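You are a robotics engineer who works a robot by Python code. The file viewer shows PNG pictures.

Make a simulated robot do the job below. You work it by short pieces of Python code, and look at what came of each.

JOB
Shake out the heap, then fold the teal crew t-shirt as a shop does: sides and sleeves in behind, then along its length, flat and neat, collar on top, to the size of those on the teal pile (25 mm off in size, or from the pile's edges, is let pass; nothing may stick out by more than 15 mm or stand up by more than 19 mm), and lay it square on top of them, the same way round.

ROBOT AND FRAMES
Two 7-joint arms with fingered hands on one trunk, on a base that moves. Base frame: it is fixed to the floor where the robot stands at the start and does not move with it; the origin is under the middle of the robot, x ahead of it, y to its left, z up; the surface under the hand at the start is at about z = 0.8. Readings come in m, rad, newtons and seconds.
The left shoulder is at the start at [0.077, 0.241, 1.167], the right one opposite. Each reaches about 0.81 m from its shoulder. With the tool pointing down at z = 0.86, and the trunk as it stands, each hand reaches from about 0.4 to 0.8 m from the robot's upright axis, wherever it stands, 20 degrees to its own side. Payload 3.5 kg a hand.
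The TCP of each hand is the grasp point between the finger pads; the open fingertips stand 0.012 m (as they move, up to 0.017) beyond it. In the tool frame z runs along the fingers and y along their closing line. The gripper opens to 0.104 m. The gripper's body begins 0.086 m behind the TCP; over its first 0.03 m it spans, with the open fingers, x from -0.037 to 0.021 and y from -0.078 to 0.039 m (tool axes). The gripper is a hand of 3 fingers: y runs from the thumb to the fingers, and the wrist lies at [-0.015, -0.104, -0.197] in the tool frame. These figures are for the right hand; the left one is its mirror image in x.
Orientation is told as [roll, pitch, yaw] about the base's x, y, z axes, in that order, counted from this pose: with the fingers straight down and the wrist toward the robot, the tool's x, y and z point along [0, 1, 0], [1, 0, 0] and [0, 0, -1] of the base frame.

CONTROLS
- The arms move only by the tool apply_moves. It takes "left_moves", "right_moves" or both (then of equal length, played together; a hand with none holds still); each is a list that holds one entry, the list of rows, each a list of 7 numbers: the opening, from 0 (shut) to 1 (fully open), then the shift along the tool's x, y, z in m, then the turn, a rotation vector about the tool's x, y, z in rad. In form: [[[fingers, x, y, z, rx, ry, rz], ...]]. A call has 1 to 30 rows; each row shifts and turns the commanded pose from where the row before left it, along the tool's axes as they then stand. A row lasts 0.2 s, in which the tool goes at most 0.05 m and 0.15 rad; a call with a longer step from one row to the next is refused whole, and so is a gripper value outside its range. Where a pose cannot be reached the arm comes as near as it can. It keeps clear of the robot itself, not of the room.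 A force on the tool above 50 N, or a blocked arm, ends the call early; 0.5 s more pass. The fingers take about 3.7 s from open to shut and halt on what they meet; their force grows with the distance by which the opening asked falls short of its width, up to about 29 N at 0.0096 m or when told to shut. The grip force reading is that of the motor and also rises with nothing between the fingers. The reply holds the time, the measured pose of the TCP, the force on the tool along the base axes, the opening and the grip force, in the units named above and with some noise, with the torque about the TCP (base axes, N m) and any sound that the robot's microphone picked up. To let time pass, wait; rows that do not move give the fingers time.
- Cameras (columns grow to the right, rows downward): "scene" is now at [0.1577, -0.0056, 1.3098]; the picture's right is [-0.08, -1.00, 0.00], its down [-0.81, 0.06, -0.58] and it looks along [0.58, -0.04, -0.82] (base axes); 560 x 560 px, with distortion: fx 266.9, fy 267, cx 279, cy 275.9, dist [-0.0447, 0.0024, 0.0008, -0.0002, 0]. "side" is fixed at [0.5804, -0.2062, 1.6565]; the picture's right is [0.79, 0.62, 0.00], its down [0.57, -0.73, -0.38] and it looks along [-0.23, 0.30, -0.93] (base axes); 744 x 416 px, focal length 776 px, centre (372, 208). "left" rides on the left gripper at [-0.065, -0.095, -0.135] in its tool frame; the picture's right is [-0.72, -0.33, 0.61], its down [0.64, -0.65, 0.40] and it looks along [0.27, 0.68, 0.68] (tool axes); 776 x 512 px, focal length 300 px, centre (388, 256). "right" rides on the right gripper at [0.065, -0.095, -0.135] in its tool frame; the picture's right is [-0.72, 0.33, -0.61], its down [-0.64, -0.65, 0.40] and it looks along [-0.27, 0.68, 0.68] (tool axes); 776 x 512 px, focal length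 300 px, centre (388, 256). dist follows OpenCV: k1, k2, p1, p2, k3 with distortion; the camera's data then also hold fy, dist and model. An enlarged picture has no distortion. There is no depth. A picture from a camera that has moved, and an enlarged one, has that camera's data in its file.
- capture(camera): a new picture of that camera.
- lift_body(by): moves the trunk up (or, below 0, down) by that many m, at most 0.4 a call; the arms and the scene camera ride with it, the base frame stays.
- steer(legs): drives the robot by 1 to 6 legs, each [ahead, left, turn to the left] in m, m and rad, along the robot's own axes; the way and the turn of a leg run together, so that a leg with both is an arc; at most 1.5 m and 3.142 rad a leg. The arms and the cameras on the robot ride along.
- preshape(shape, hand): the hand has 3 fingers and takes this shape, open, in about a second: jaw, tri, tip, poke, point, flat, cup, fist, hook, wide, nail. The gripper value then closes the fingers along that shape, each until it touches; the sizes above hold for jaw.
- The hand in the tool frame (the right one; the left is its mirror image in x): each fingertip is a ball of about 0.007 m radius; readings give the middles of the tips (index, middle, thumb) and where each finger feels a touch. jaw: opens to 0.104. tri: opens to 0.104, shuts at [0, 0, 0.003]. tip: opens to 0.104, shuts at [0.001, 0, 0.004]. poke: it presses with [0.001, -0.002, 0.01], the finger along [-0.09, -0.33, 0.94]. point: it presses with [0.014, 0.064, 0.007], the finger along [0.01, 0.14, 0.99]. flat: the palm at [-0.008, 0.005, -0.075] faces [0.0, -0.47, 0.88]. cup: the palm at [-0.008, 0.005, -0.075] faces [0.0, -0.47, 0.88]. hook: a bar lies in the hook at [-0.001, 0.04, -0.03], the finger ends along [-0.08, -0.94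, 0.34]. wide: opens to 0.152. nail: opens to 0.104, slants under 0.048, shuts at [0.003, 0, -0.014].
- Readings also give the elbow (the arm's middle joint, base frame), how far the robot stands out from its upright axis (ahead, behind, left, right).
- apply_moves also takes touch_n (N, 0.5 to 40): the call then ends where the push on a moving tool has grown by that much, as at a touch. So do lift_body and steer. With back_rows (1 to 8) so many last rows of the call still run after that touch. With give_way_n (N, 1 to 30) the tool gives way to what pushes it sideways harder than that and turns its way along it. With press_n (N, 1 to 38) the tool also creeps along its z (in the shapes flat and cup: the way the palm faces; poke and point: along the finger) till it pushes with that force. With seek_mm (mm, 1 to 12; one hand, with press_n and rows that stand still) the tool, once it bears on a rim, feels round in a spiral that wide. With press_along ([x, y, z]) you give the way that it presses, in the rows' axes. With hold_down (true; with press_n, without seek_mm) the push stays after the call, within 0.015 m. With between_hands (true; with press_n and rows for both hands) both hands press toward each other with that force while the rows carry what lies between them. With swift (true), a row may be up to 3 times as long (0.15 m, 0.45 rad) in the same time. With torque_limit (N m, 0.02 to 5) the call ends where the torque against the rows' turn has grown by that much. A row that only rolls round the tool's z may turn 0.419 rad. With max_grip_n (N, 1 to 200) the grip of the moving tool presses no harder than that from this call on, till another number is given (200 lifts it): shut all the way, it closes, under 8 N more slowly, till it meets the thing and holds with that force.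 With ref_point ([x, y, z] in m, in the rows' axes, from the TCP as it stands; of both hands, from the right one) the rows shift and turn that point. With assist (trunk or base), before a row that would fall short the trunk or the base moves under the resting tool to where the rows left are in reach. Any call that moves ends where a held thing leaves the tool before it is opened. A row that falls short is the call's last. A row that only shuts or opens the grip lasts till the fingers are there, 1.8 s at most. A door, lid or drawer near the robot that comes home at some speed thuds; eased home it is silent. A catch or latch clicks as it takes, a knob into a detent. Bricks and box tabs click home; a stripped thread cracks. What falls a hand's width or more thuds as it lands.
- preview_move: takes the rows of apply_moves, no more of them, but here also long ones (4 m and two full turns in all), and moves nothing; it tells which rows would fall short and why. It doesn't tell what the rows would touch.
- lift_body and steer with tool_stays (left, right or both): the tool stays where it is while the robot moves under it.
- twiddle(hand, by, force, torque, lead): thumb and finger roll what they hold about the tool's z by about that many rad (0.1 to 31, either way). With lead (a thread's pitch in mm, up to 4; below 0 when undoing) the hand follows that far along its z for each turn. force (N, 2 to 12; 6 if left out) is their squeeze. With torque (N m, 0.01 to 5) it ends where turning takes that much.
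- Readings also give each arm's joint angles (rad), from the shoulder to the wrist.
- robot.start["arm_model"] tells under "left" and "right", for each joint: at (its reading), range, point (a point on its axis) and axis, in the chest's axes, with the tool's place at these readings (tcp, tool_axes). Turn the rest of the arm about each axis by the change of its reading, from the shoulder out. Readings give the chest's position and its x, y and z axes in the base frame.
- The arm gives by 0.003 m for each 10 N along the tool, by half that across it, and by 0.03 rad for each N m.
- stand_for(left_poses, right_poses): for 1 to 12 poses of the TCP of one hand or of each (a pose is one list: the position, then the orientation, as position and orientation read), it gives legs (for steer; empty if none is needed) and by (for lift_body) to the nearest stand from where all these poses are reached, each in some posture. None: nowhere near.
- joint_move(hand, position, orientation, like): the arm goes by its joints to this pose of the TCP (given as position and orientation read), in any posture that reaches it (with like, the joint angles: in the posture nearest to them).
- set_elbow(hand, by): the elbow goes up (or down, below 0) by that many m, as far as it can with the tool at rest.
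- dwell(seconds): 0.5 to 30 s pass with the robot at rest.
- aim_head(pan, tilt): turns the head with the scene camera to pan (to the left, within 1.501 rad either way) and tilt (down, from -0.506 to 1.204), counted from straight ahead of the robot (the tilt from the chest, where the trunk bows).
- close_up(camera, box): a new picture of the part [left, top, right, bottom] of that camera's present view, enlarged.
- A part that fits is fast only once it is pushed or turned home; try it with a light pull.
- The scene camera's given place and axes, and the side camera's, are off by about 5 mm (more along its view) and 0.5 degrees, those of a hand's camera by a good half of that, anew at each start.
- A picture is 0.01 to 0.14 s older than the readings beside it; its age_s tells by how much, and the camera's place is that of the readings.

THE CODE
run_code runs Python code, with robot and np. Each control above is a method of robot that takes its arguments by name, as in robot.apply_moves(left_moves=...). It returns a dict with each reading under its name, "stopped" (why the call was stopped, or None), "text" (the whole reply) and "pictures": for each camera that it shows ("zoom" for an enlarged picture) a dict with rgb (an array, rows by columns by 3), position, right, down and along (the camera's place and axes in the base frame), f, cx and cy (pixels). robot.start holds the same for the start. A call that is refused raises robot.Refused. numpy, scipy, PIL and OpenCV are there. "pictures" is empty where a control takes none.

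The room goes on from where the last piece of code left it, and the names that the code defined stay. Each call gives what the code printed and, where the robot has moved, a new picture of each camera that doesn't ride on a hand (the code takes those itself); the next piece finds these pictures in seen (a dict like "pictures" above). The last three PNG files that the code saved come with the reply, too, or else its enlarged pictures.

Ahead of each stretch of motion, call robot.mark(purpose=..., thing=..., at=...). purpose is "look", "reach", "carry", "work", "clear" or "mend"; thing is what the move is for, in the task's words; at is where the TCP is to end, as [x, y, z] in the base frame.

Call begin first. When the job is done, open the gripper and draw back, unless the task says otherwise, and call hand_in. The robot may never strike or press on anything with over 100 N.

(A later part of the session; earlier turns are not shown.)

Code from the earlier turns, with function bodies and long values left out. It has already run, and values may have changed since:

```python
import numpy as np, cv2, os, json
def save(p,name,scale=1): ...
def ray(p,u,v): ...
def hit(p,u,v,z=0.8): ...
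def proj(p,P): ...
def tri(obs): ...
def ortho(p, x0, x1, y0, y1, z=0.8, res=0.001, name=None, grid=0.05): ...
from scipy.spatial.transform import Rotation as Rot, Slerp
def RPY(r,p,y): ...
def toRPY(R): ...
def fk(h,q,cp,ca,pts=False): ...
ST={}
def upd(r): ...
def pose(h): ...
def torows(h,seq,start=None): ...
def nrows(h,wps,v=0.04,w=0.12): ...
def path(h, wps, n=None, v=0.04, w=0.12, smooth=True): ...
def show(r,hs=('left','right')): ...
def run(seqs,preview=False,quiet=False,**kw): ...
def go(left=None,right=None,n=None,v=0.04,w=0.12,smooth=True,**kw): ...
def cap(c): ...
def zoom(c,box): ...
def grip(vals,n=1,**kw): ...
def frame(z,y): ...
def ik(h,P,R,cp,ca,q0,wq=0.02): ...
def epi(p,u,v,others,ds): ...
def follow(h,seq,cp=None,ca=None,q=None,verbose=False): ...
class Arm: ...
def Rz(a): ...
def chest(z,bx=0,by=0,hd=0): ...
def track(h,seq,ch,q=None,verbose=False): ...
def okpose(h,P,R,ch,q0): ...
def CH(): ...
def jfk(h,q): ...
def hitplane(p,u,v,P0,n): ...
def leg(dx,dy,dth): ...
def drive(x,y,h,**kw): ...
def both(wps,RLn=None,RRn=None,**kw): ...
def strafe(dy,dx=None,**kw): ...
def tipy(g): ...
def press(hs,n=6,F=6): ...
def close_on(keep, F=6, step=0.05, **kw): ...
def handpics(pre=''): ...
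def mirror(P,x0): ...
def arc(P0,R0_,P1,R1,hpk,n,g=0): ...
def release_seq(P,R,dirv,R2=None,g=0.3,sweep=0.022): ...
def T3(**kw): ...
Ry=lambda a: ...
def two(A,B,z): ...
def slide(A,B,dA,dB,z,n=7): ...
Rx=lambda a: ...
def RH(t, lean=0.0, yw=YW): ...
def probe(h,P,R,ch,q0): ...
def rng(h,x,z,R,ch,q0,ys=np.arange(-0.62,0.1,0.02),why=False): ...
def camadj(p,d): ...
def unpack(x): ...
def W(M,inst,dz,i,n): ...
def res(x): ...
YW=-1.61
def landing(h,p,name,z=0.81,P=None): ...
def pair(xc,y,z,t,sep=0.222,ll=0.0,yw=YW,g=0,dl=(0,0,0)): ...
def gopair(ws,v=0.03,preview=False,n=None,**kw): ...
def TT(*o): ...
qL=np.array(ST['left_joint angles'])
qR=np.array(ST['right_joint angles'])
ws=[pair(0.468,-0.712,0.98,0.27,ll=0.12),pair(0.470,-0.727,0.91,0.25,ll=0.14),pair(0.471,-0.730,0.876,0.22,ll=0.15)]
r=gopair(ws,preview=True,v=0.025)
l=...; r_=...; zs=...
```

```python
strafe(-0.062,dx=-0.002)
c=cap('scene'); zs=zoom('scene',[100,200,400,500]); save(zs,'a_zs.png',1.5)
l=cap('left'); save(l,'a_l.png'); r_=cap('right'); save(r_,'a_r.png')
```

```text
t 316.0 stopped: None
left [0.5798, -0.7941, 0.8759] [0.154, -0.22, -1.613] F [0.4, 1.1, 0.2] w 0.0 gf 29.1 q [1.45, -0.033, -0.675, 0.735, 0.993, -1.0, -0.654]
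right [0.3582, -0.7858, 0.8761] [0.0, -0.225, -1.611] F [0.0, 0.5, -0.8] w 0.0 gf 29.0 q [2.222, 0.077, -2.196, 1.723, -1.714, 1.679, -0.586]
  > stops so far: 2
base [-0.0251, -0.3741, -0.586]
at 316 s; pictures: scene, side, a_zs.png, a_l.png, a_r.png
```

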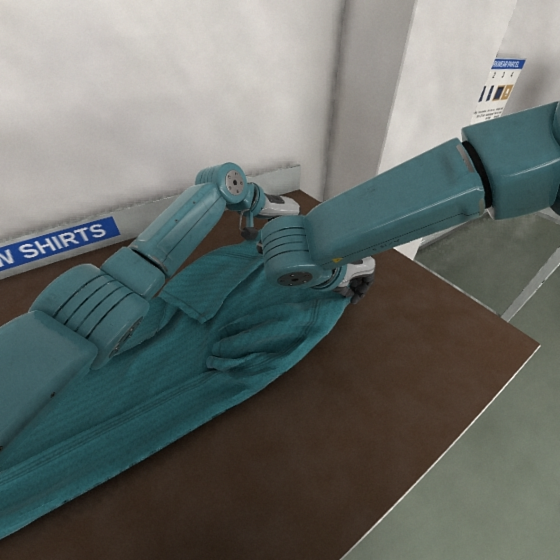

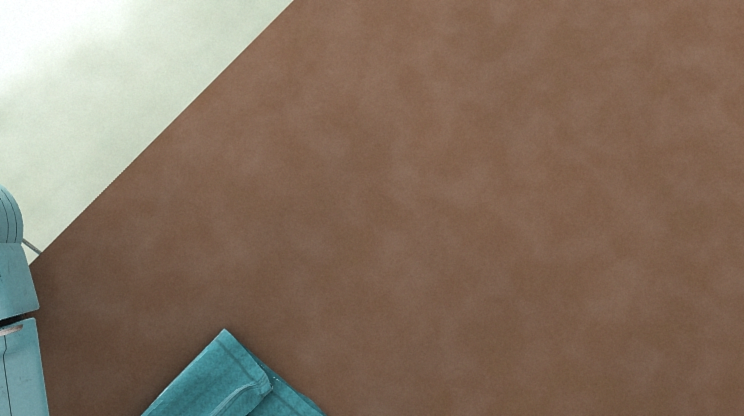

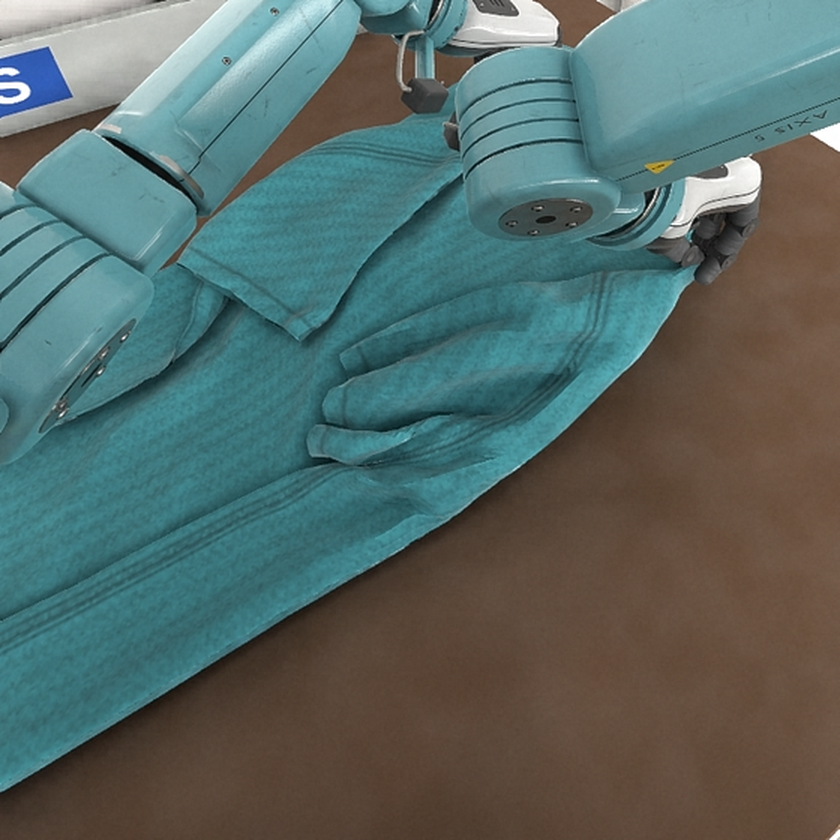

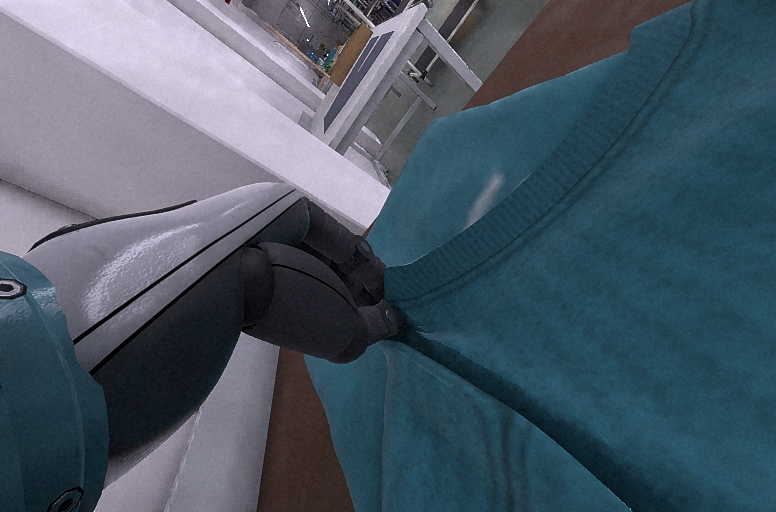

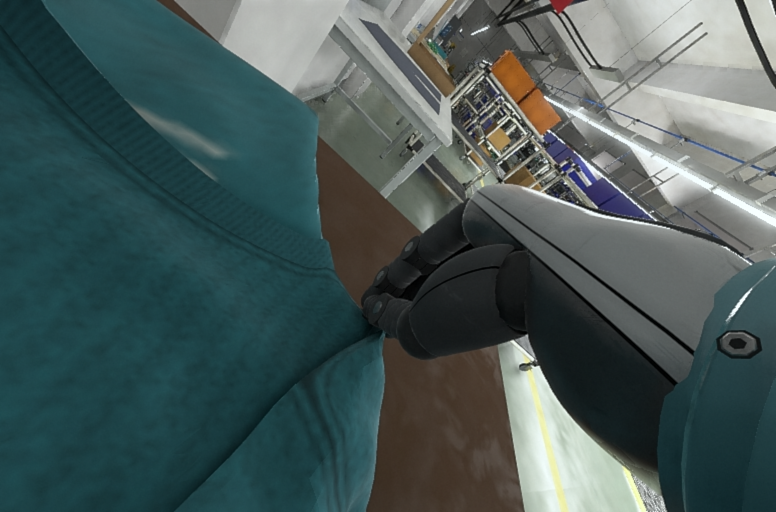

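```python
PL,RL=pose('left');PR,RR=pose('right')
def rel_up(P,R,K): return [(P+np.array(d),R,g) for d,g in K]
K=[((0,0,0),0.08),((0,0,0.001),0.16),((0,0,0.003),0.24),((0,0,0.008),0.3),((0,0,0.02),0.33),((0,0.003,0.04),0.36)]
sl=rel_up(PL,RL,K);sr=rel_up(PR,RR,K)
a=pair(0.47,-0.66,0.96,0.0,sep=0.2,g=0.45)
for i in range(1,6):
    s_=i/5
    for sq_,t_,(P,R) in ((sl,a[0],(PL,RL)),(sr,a[1],(PR,RR))):
        P1=P+[0,0.003,0.04]
        sq_.append((P1+(t_[0]-P1)*np.array([s_,s_**1.3,s_**0.7]),Slerp([0,1],Rot.from_matrix([R,t_[1]]))(s_).as_matrix(),0.36+0.09*s_))
r=run({'left':sl,'right':sr},preview=True)
if 'every row' in r['text']:
    robot.mark(purpose='clear',thing='shoulders of the teal t-shirt',at=[float(x) for x in a[0][0]])
    run({'left':sl,'right':sr})
    robot.mark(purpose='reach',thing='hem of the teal t-shirt',at=[0.565,-0.16,0.96])
    strafe(0.50)
    c=cap('scene'); ortho(c,0.25,0.75,-0.85,0.0,z=0.808,name='a_o2.png')
    l=cap('left'); save(l,'a_l.png'); r_=cap('right'); save(r_,'a_r.png')
```

```text
preview 11 rows: every row is in reach
left fingertips at the last pose, as now bent (base frame): [[0.563, -0.668, 0.957], [0.581, -0.672, 0.955], [0.573, -0.663, 0.96]]
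right fingertips at the last pose, as now bent (base frame): [[0.376, -0.665, 0.956], [0.36, -0.656, 0.959], [0.374, -0.659, 0.962]]
t 319.4 stopped: None
left [0.5704, -0.6629, 0.9598] [0.005, -0.002, -1.609] F [0.4, 0.4, 0.1] w 0.0462 gf 0.1 q [1.51, 0.248, -0.656, 1.169, 1.134, -1.55, -0.384]
right [0.3701, -0.6554, 0.9607] [0.0, -0.004, -1.611] F [-0.2, 0.0, 0.1] w 0.0451 gf 0.1 q [2.334, -0.045, -1.883, 1.613, -1.408, 1.791, -0.614]
  > left joints allow a turn about the tool's z of: [0.524, -0.873]
  > right joints allow a turn about the tool's z of: [4.189, -2.094]
  > stops so far: 2
t 322.7 stopped: None
left [0.5652, -0.1712, 0.9602] [0.002, 0.0, -1.613] F [0.6, 0.7, 0.0] w 0.0462 gf 0.0 q [1.513, 0.244, -0.656, 1.161, 1.136, -1.552, -0.386]
right [0.3651, -0.1627, 0.9608] [0.0, -0.002, -1.614] F [-0.5, -0.2, -0.2] w 0.0451 gf 0.0 q [2.334, -0.044, -1.885, 1.613, -1.408, 1.789, -0.614]
  > stops so far: 2
base [-0.028, 0.1198, -0.59]
at 323 s; pictures: scene, side, a_o2.png, a_l.png, a_r.png
```

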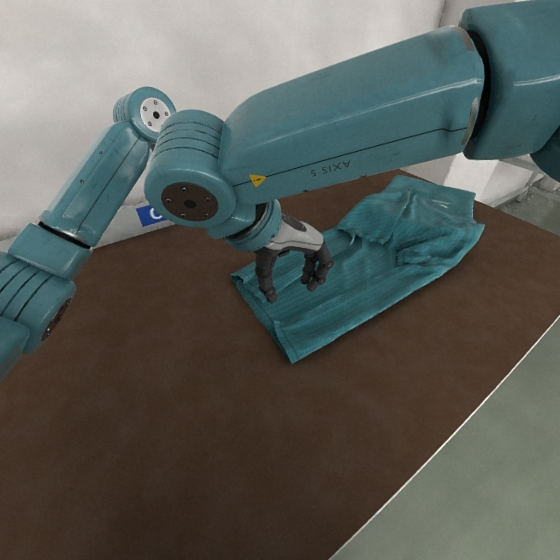

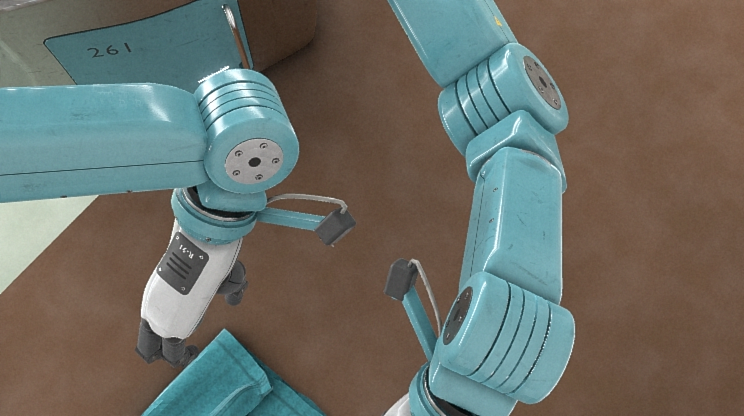

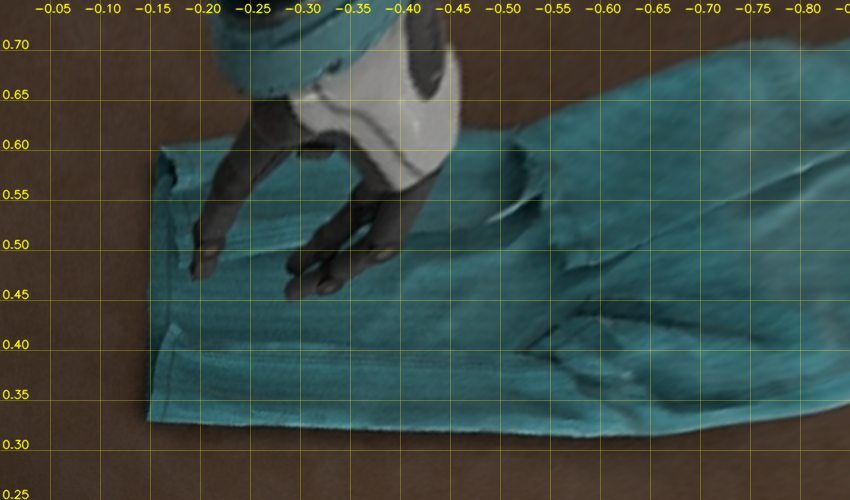

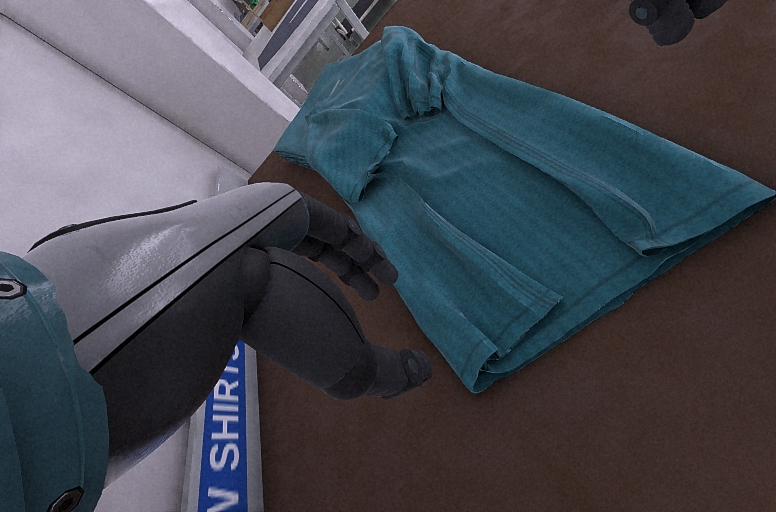

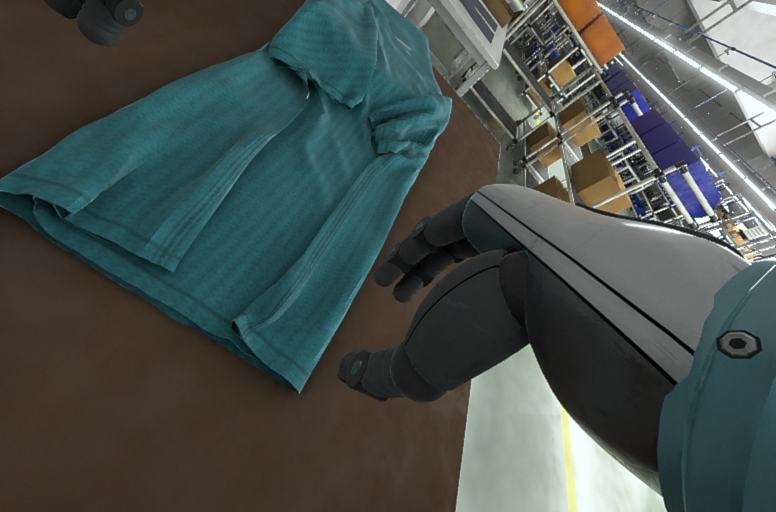

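```python
print(hit(l,477,393,0.804).round(3),hit(l,775,192,0.804).round(3),hit(r_,301,393,0.804).round(3))
YW=-1.615
go(left=[([0.570,-0.166,0.85],RH(0.04,0,YW),0.45)],right=[([0.362,-0.153,0.85],RH(0.04,0,YW),0.45)],v=0.025)
l=cap('left'); r_=cap('right'); landing('left',l,'a_l.png',0.807);landing('right',r_,'a_r.png',0.807)
```

```text
[ 0.598 -0.158  0.804] [ 0.335 -0.15   0.804] [ 0.333 -0.148  0.804]
t 324.6 stopped: None
left [0.5701, -0.1664, 0.8499] [-0.002, -0.037, -1.613] F [0.6, 0.9, 0.4] w 0.0462 gf 0.0 q [1.281, 0.291, -0.668, 1.208, 1.1, -1.353, -0.483]
right [0.3618, -0.1525, 0.8497] [-0.002, -0.044, -1.614] F [0.5, 0.2, -0.4] w 0.0451 gf 0.1 q [1.913, -0.068, -1.813, 1.627, -1.778, 1.941, -0.466]
  > left joints allow a turn about the tool's z of: [0.698, -1.047]
  > right joints allow a turn about the tool's z of: [3.84, -2.094]
  > stops so far: 2
at 325 s; pictures: scene, side, a_l.png, a_r.png
```

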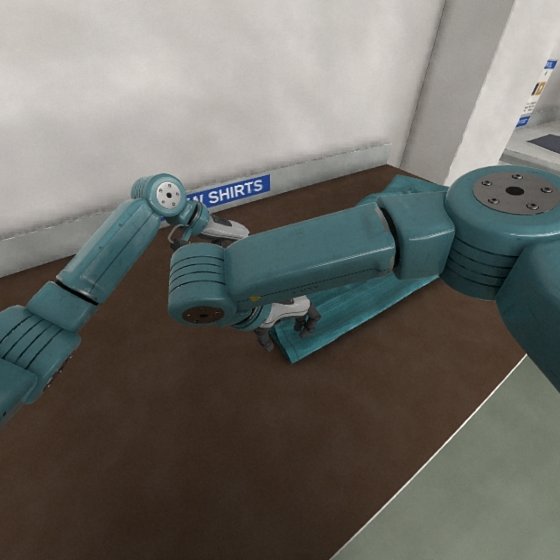

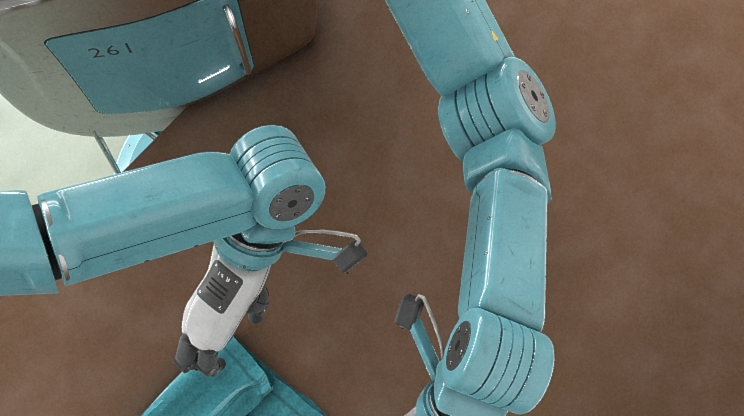

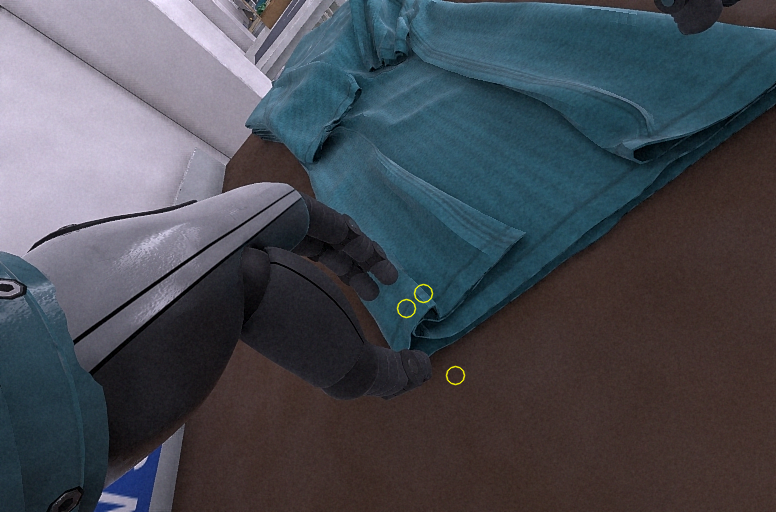

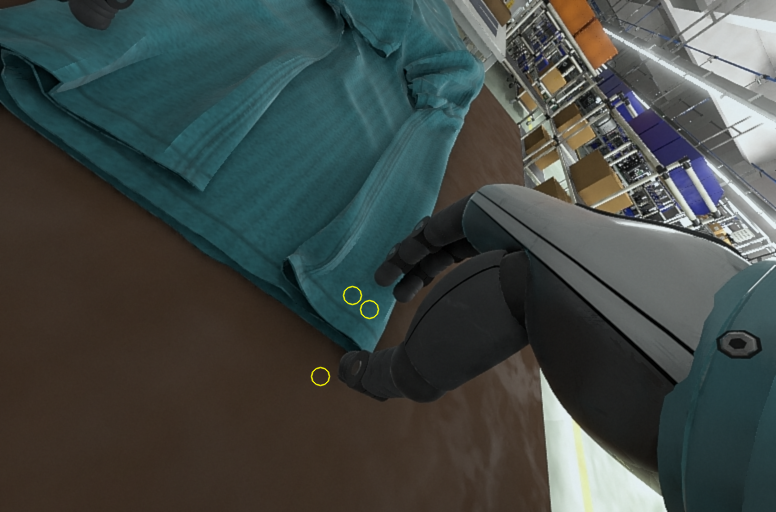

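```python
go(left=[([0.557,-0.168,0.822],RH(0.04,0,YW),0.45)],right=[([0.368,-0.155,0.822],RH(0.04,0,YW),0.45)],v=0.012)
press(['left','right'],n=6,F=6)
robot.mark(purpose='work',thing='hem of the teal t-shirt (pinch)',at=[0.557,-0.19,0.815])
close_on({'left':1,'right':1})
l=cap('left'); save(l,'a_l.png'); r_=cap('right'); save(r_,'a_r.png')
```

```text
t 325.7 stopped: None
left [0.557, -0.1683, 0.8219] [0.0, -0.037, -1.613] F [0.3, 0.7, 0.3] w 0.0462 gf 0.1 q [1.211, 0.291, -0.686, 1.243, 1.07, -1.302, -0.475]
right [0.3686, -0.1549, 0.8221] [0.003, -0.037, -1.616] F [-0.2, 0.3, -0.1] w 0.0451 gf 0.1 q [1.787, -0.063, -1.787, 1.578, -1.911, 1.963, -0.499]
  > left joints allow a turn about the tool's z of: [0.698, -0.698]
  > right joints allow a turn about the tool's z of: [3.84, -2.094]
  > stops so far: 2
t 327.3 stopped: None
left [0.557, -0.1692, 0.8147] [0.004, -0.047, -1.613] F [0.9, 1.7, 5.8] w 0.0451 gf 0.1 q [1.196, 0.291, -0.684, 1.237, 1.066, -1.278, -0.487]
right [0.3684, -0.1552, 0.8141] [0.005, -0.042, -1.616] F [0.2, 1.0, 4.5] w 0.0459 gf 0.0 q [1.773, -0.066, -1.805, 1.569, -1.925, 1.951, -0.496]
  > left_mean force: [0.6, 0.95, 2.61]
  > right_mean force: [0.11, 0.51, 2.26]
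  > left joints allow a turn about the tool's z of: [0.698, -0.698]
  > right joints allow a turn about the tool's z of: [3.84, -2.094]
  > stops so far: 2
t 330.0 stopped: None
left [0.5549, -0.1931, 0.8158] [0.003, -0.045, -1.614] F [-0.6, 0.8, 6.0] w 0.0 gf 29.5 q [1.241, 0.22, -0.702, 1.134, 1.051, -1.257, -0.504]
right [0.3674, -0.1787, 0.8151] [0.005, -0.038, -1.616] F [1.9, 1.8, 5.9] w 0.0 gf 29.1 q [1.787, -0.003, -1.813, 1.6, -1.937, 1.927, -0.525]
  > left_mean force: [0.8, -0.06, 6.34]
  > right_mean force: [0.06, 0.5, 6.74]
  > left joints allow a turn about the tool's z of: [0.524, -0.698]
  > right joints allow a turn about the tool's z of: [3.84, -2.094]
  > stops so far: 2
at 330 s; pictures: scene, side, a_l.png, a_r.png
```

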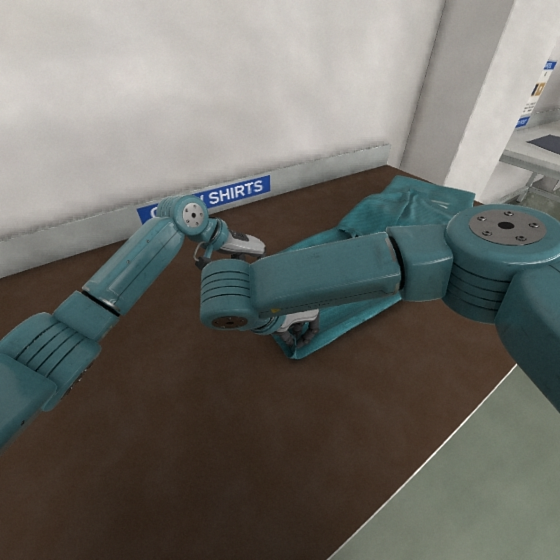

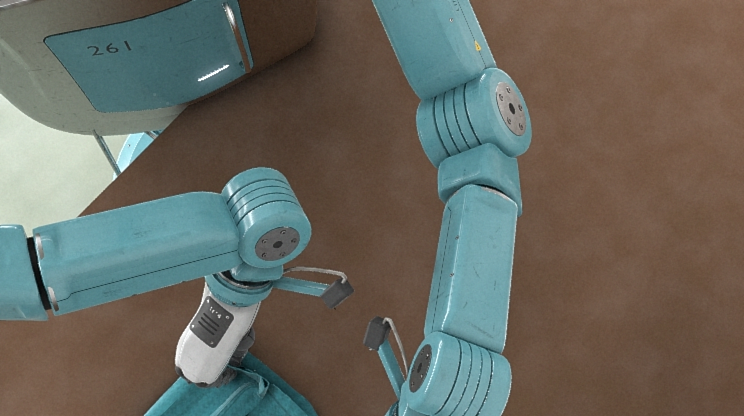

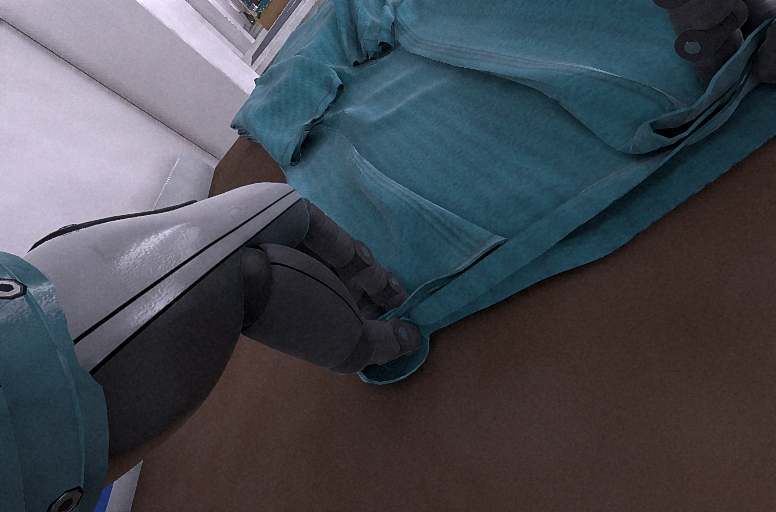

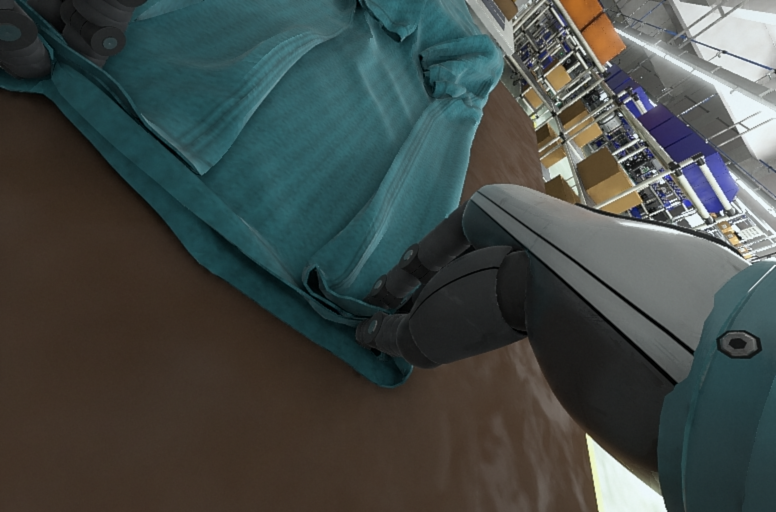

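```python
PL,RL=pose('left');PR,RR=pose('right')
sep=np.linalg.norm((PL-PR)[:2]);print(sep)
wl=[(PL+[0,0.012,0.02],RH(0.03,0,YW),0),(PL+[0.005,0.12,0.025],RH(-0.12,0,YW),0)]
wr=[(PR+[0,0.012,0.02],RH(0.03,0,YW),0),(PR+[0.005,0.12,0.025],RH(-0.12,0,YW),0)]
sq={'left':path('left',wl,n=8),'right':path('right',wr,n=8)}
for h in sq: print(track(h,sq[h],CH()))
r=run(sq,preview=True)
```

```text
0.18805214702310627
(array([ 1.2663,  0.5711, -0.8279,  1.489 ,  1.2412, -1.4216, -0.3511]), np.float64(6.697942711398795e-05), np.float64(0.585506456190116))
(array([ 2.0364, -0.289 , -1.9106,  1.4835, -1.5131,  1.6789, -0.4048]), np.float64(4.493589662897379e-05), np.float64(0.11245601461858507))
preview 8 rows: every row is in reach
left fingertips at the last pose, as now bent (base frame): [[0.555, -0.075, 0.833], [0.57, -0.076, 0.833], [0.561, -0.06, 0.835]]
right fingertips at the last pose, as now bent (base frame): [[0.378, -0.062, 0.833], [0.36, -0.058, 0.836], [0.373, -0.05, 0.836]]
at 330 s; pictures: scene, side
```

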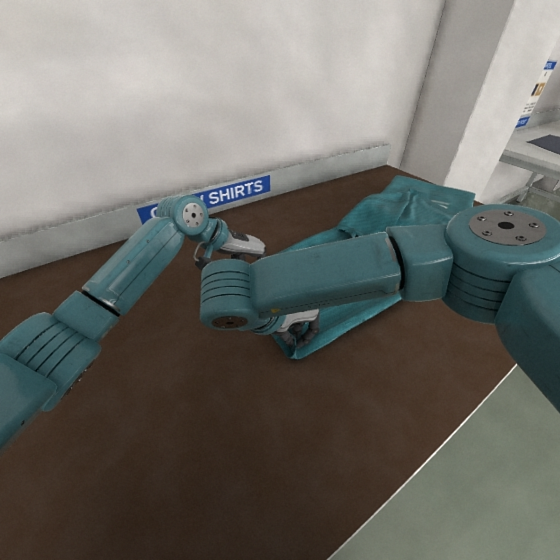

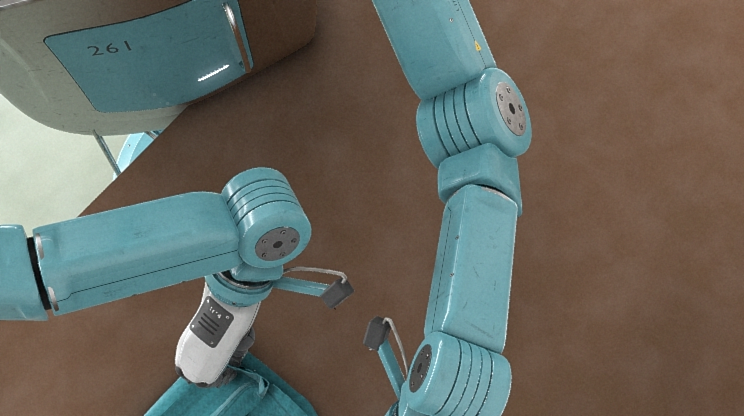

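```python
robot.mark(purpose='mend',thing='teal t-shirt (draw it off the pile)',at=[0.56,0.08,0.84])
run(sq)
strafe(0.152,dx=0.002)
c=cap('scene'); zs=zoom('scene',[300,130,520,350]); save(zs,'a_zs.png',1.5)
l=cap('left'); save(l,'a_l.png'); r_=cap('right'); save(r_,'a_r.png')
```

```text
t 332.4 stopped: None
left [0.5608, -0.0726, 0.8369] [-0.002, 0.122, -1.614] F [-0.1, 0.0, -0.1] w 0.0 gf 29.1 q [1.176, 0.492, -0.658, 1.485, 1.126, -1.527, -0.4]
right [0.372, -0.0594, 0.8378] [-0.005, 0.124, -1.616] F [-0.1, -1.2, -0.1] w 0.0 gf 28.8 q [1.768, -0.23, -1.67, 1.484, -1.808, 1.958, -0.433]
  > left joints allow a turn about the tool's z of: [1.047, -0.698]
  > right joints allow a turn about the tool's z of: [3.665, -2.269]
  > stops so far: 2
t 334.1 stopped: None
left [0.5634, 0.0786, 0.8372] [-0.002, 0.124, -1.616] F [-0.1, 0.4, 0.1] w 0.0 gf 29.3 q [1.178, 0.49, -0.658, 1.484, 1.126, -1.529, -0.401]
right [0.3747, 0.0918, 0.8378] [-0.005, 0.124, -1.615] F [0.3, 0.5, -0.4] w 0.0 gf 28.7 q [1.768, -0.23, -1.67, 1.484, -1.81, 1.957, -0.433]
  > stops so far: 2
base [-0.0244, 0.2705, -0.587]
at 334 s; pictures: scene, side, a_zs.png, a_l.png, a_r.png
```

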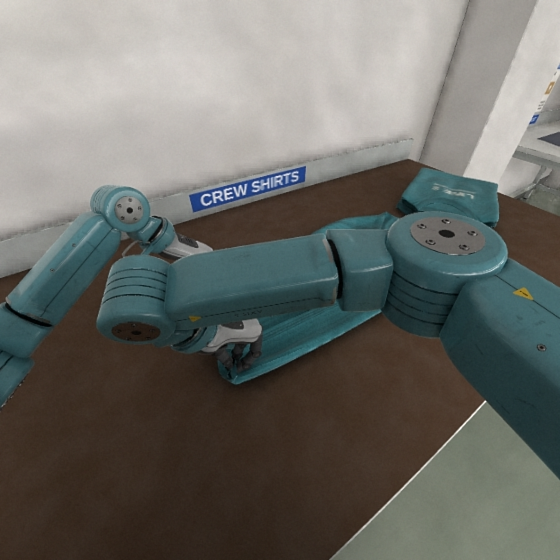

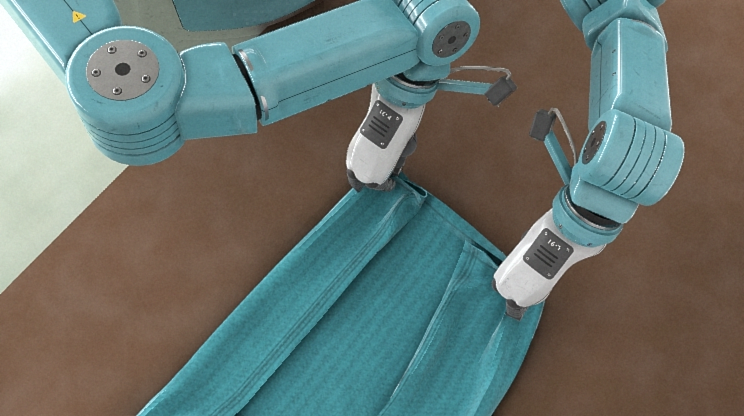

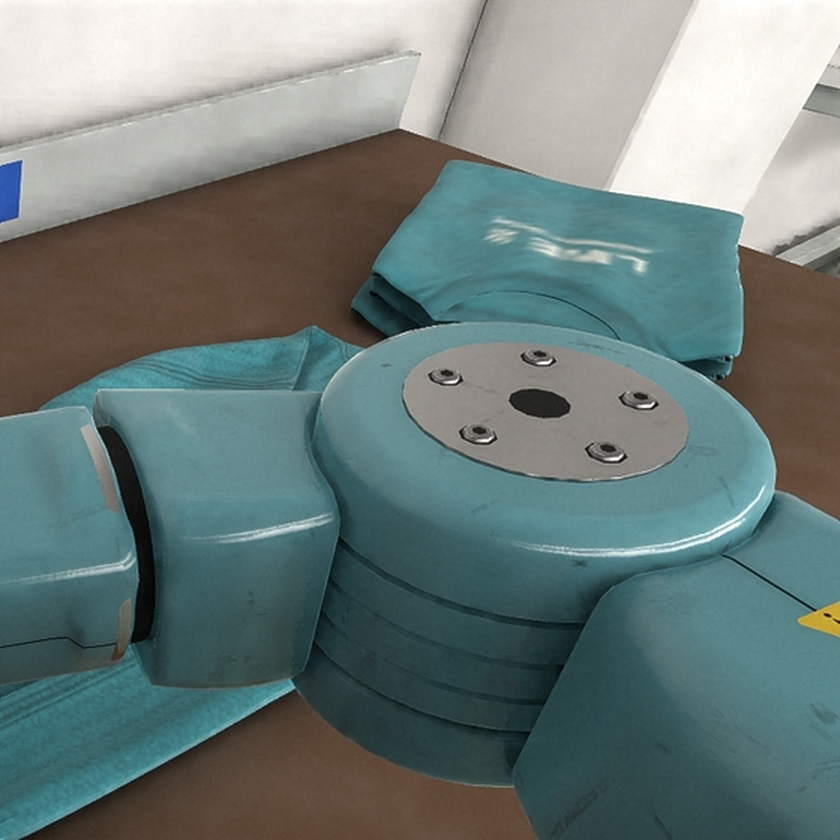

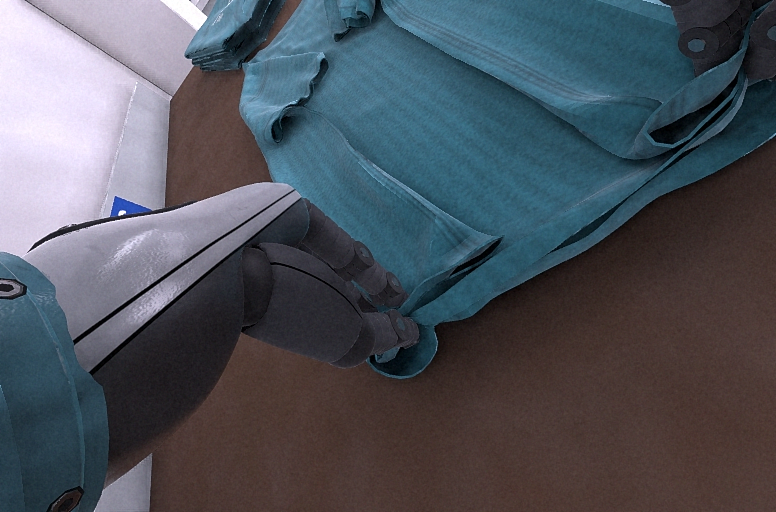

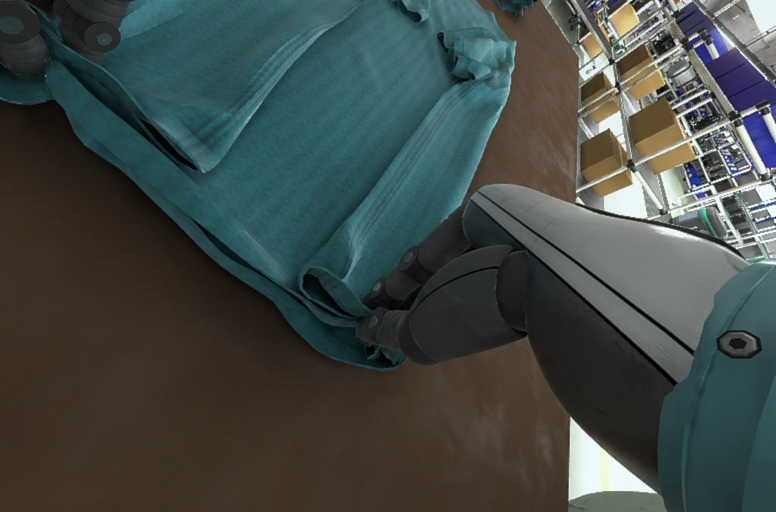

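```python
PL,RL=pose('left');PR,RR=pose('right')
K=[((0,0.002,-0.008),0),((0,0.004,-0.014),0),((0,0.008,-0.014),0.08),((0,0.012,-0.014),0.16),((0,0.016,-0.013),0.24),((0,0.021,-0.012),0.3),((0,0.024,-0.002),0.33),((0,0.022,0.02),0.36),((0,0.01,0.05),0.4)]
sl=rel_up(PL,RL,K);sr=rel_up(PR,RR,K)
tl=(np.array([0.53,0.13,0.93]),RH(0,0,-1.3),0.55); tr=(np.array([0.30,-0.16,0.94]),RH(0,0,-1.3),0.55)
for i in range(1,8):
    s_=i/7
    for sq_,t_,(P,R) in ((sl,tl,(PL,RL)),(sr,tr,(PR,RR))):
        P1=P+[0,0.01,0.05]
        sq_.append((P1+(t_[0]-P1)*np.array([s_**1.3,s_,s_**0.6]),Slerp([0,1],Rot.from_matrix([R,t_[1]]))(s_).as_matrix(),0.4+0.15*s_))
print(track('left',sl,CH()),track('right',sr,CH()))
r=run({'left':sl,'right':sr},preview=True)
if 'every row' in r['text']:
    robot.mark(purpose='clear',thing='hem of the teal t-shirt',at=[float(x) for x in tl[0]])
    run({'left':sl,'right':sr})
    robot.mark(purpose='reach',thing='sleeves of the teal t-shirt',at=[0.53,-0.16,0.93])
    strafe(-0.29)
    c=cap('scene'); zs=zoom('scene',[130,160,430,460]); save(zs,'a_zs.png',1.5)
    ortho(zs,0.25,0.70,-0.65,-0.1,z=0.812,res=0.0006,name='a_o.png')
    l=cap('left'); save(l,'a_l.png')
```

```text
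(array([ 1.42  ,  0.9206, -0.9381,  1.9652,  1.3196, -1.3191,  0.2306]), np.float64(9.037624764845116e-05), np.float64(0.5481116913733952)) (array([ 2.3613,  0.5479, -2.0222,  2.0839, -1.769 ,  1.5834, -0.971 ]), np.float64(0.00028520423187076944), np.float64(0.42374278798079446))
preview 16 rows: every row is in reach
left fingertips at the last pose, as now bent (base frame): [[0.525, 0.125, 0.926], [0.542, 0.134, 0.928], [0.525, 0.141, 0.927]]
right fingertips at the last pose, as now bent (base frame): [[0.306, -0.162, 0.936], [0.288, -0.162, 0.938], [0.298, -0.153, 0.937]]
t 337.7 stopped: None
left [0.5297, 0.1304, 0.9303] [-0.002, -0.002, -1.302] F [0.5, 0.5, 0.1] w 0.0559 gf 0.1 q [1.119, 0.674, -0.476, 1.967, 1.124, -1.644, 0.112]
right [0.2999, -0.1592, 0.9395] [0.0, 0.005, -1.3] F [0.0, 0.0, 0.1] w 0.0551 gf 0.0 q [2.278, 0.579, -1.927, 2.082, -1.808, 1.662, -0.99]
  > left joints allow a turn about the tool's z of: [2.967, -3.142]
  > right joints allow a turn about the tool's z of: [4.538, -1.571]
  > stops so far: 2
t 340.0 stopped: None
left [0.5267, -0.1636, 0.9301] [-0.002, 0.0, -1.312] F [0.2, 0.6, 0.5] w 0.0562 gf 0.1 q [1.121, 0.674, -0.476, 1.963, 1.126, -1.644, 0.11]
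right [0.294, -0.4514, 0.9394] [-0.002, 0.004, -1.313] F [0.0, 0.3, 0.0] w 0.0551 gf 0.0 q [2.278, 0.578, -1.927, 2.082, -1.808, 1.663, -0.988]
  > stops so far: 2
base [-0.0286, -0.0205, -0.599]
at 340 s; pictures: scene, side, a_zs.png, a_o.png, a_l.png
```

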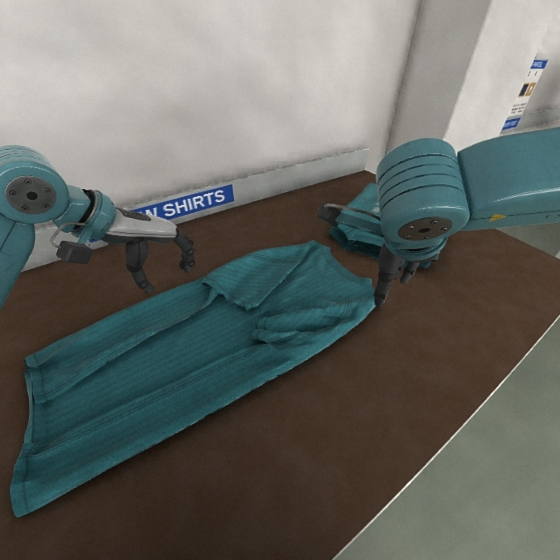

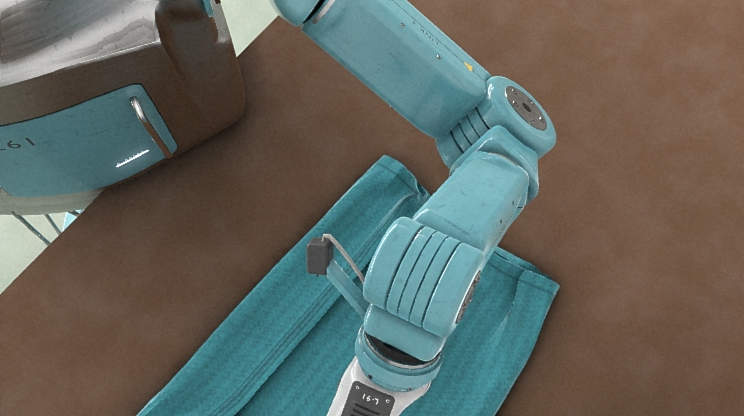

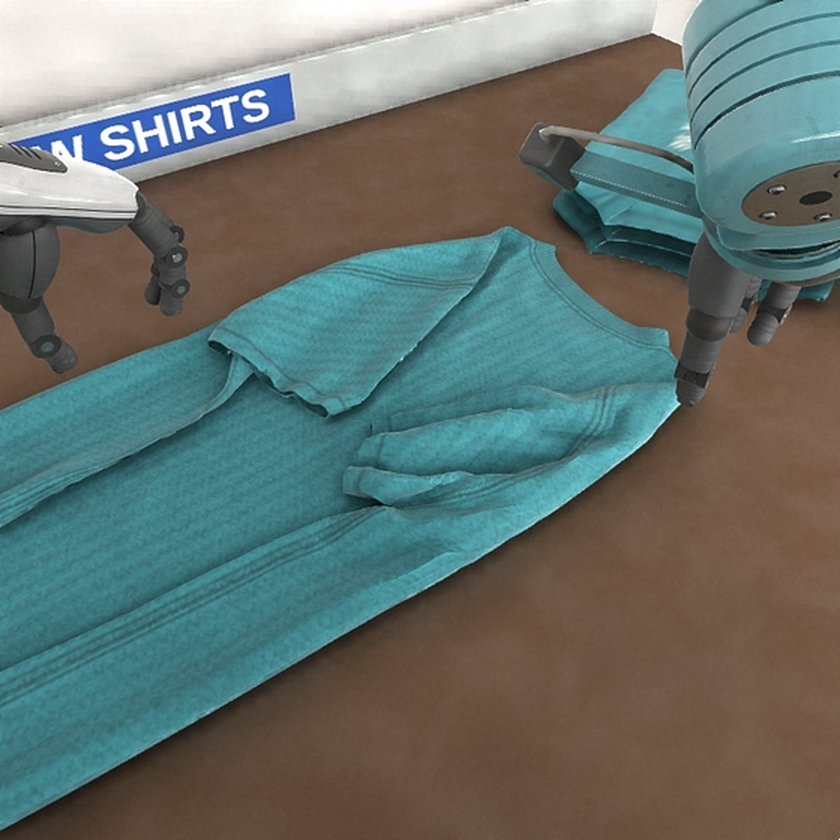

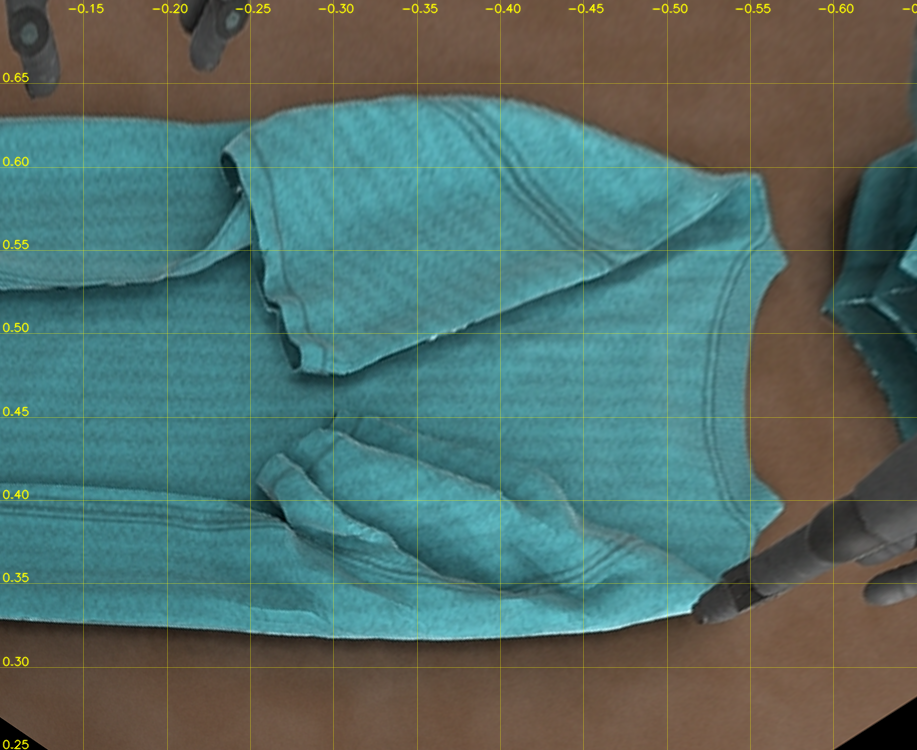

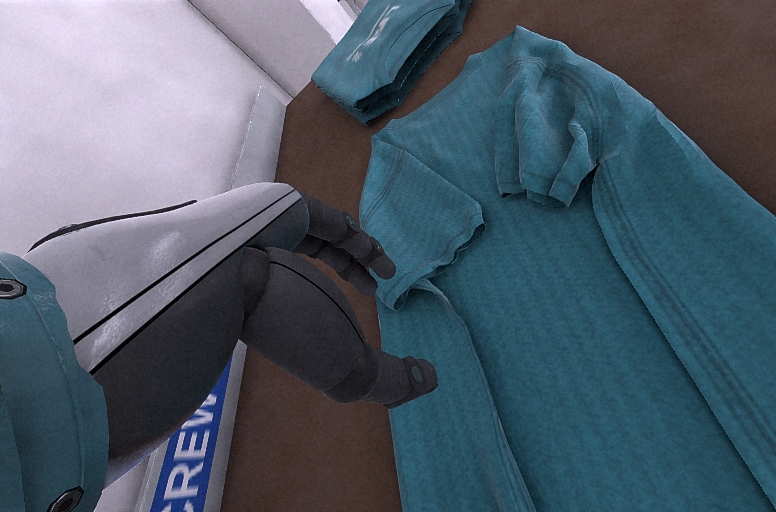

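```python
zl=zoom('left',[380,110,620,320]); save(zl,'a_zl.png',1.5)
zs=zoom('scene',[190,250,330,390]); save(zs,'a_zs.png',1.5)
```

```text
at 340 s; pictures: a_zl.png, a_zs.png
```

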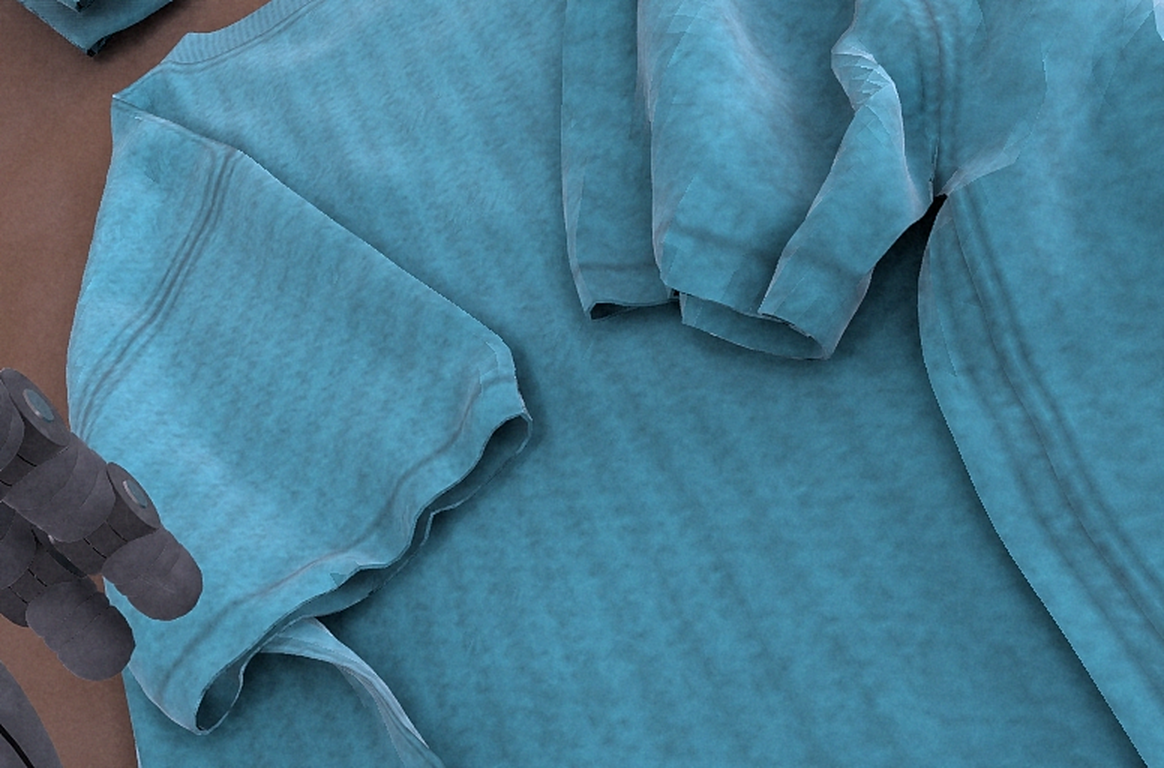

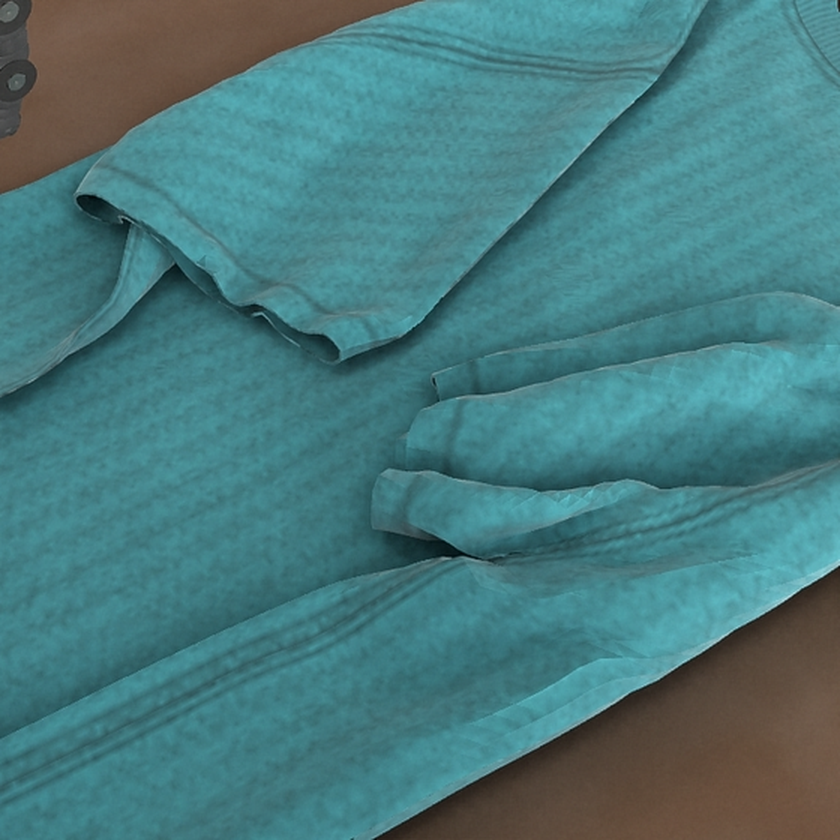

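```python
print('near top corner',TT((zl,1.5,591,310),(zs,1.5,433,376)))
print('pleat2 cuff',TT((zl,1.5,664,283),(zs,1.5,420,410)))
print('pleat3 cuff',TT((zl,1.5,760,313),(zs,1.5,385,469)))
print('far top corner',TT((zl,1.5,527,413),(zs,1.5,341,357)))
print('far low corner',TT((zl,1.5,197,725),(zs,1.5,76,197)))
print('far seam top',TT((zl,1.5,238,152),(zs,1.5,658,76)))
for u,v in [(563,150),(565,0),(575,270)]: print('strip outer',hit(zl,u/1.5,v/1.5,0.812).round(3))
for u,v in [(652,150),(640,0),(660,270)]: print('pleat edge',hit(zl,u/1.5,v/1.5,0.822).round(3))
for u,v in [(505,345),(400,265),(300,190)]: print('far top edge',hit(zl,u/1.5,v/1.5,0.816).round(3))
```

```text
near top corner (array([ 0.4535, -0.3025,  0.8112]), array([0.0004, 0.0004]))
pleat2 cuff (array([ 0.4346, -0.2866,  0.8243]), array([0.0009, 0.0009]))
pleat3 cuff (array([ 0.4207, -0.2648,  0.8238]), array([0.0005, 0.0005]))
far top corner (array([ 0.4797, -0.2806,  0.8114]), array([0.0012, 0.0012]))
far low corner (array([ 0.5973, -0.2311,  0.8217]), array([0.0003, 0.0003]))
far seam top (array([ 0.5416, -0.4695,  0.8089]), array([0.0012, 0.0012]))
strip outer [ 0.44  -0.363  0.812]
strip outer [ 0.417 -0.424  0.812]
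strip outer [ 0.453 -0.318  0.812]
pleat edge [ 0.421 -0.333  0.822]
pleat edge [ 0.402 -0.389  0.822]
pleat edge [ 0.434 -0.294  0.822]
far top edge [ 0.478 -0.304  0.816]
far top edge [ 0.497 -0.355  0.816]
far top edge [ 0.521 -0.417  0.816]
at 340 s; pictures: none, as the robot has not moved
```

```python
Rg=RPY(0,0,-1.17); Tg=np.array([0.510,-0.267,0.822])
robot.mark(purpose='mend',thing='far sleeve of the teal t-shirt (lift it)',at=[float(x) for x in Tg])
go(left=[(Tg+[0,0.012,0.045],Rg,0.45),(Tg+[0,0,0.015],Rg,0.45),(Tg,Rg,0.45)],v=0.025)
press(['left'],n=5,F=5)
close_on({'left':1},F=5)
l=cap('left'); save(l,'a_l.png')
```

```text
t 342.3 stopped: None
left [0.5101, -0.2669, 0.8221] [-0.002, 0.004, -1.173] F [0.4, 0.7, 0.6] w 0.0466 gf 0.1 q [1.042, 0.421, -0.73, 1.763, 0.721, -1.431, 0.26]
  > left joints allow a turn about the tool's z of: [1.92, -1.222]
  > stops so far: 2
t 343.5 stopped: None
left [0.5095, -0.2668, 0.8155] [-0.002, 0.002, -1.173] F [0.7, 0.6, 3.0] w 0.0466 gf 0.0 q [1.028, 0.422, -0.733, 1.759, 0.71, -1.414, 0.258]
  > left_mean force: [0.41, 0.61, 1.06]
  > right_mean force: [-0.05, 0.19, -0.09]
  > left joints allow a turn about the tool's z of: [1.745, -1.222]
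  > stops so far: 2
t 346.2 stopped: None
left [0.5194, -0.2883, 0.8138] [-0.002, -0.002, -1.169] F [0.9, 1.5, 4.4] w 0.0041 gf 29.0 q [1.07, 0.365, -0.747, 1.651, 0.698, -1.382, 0.23]
  > left_mean force: [0.95, 1.32, 4.23]
  > right_mean force: [0.02, 0.35, -0.09]
  > left joints allow a turn about the tool's z of: [1.571, -1.396]
  > stops so far: 2
at 346 s; pictures: scene, side, a_l.png
```

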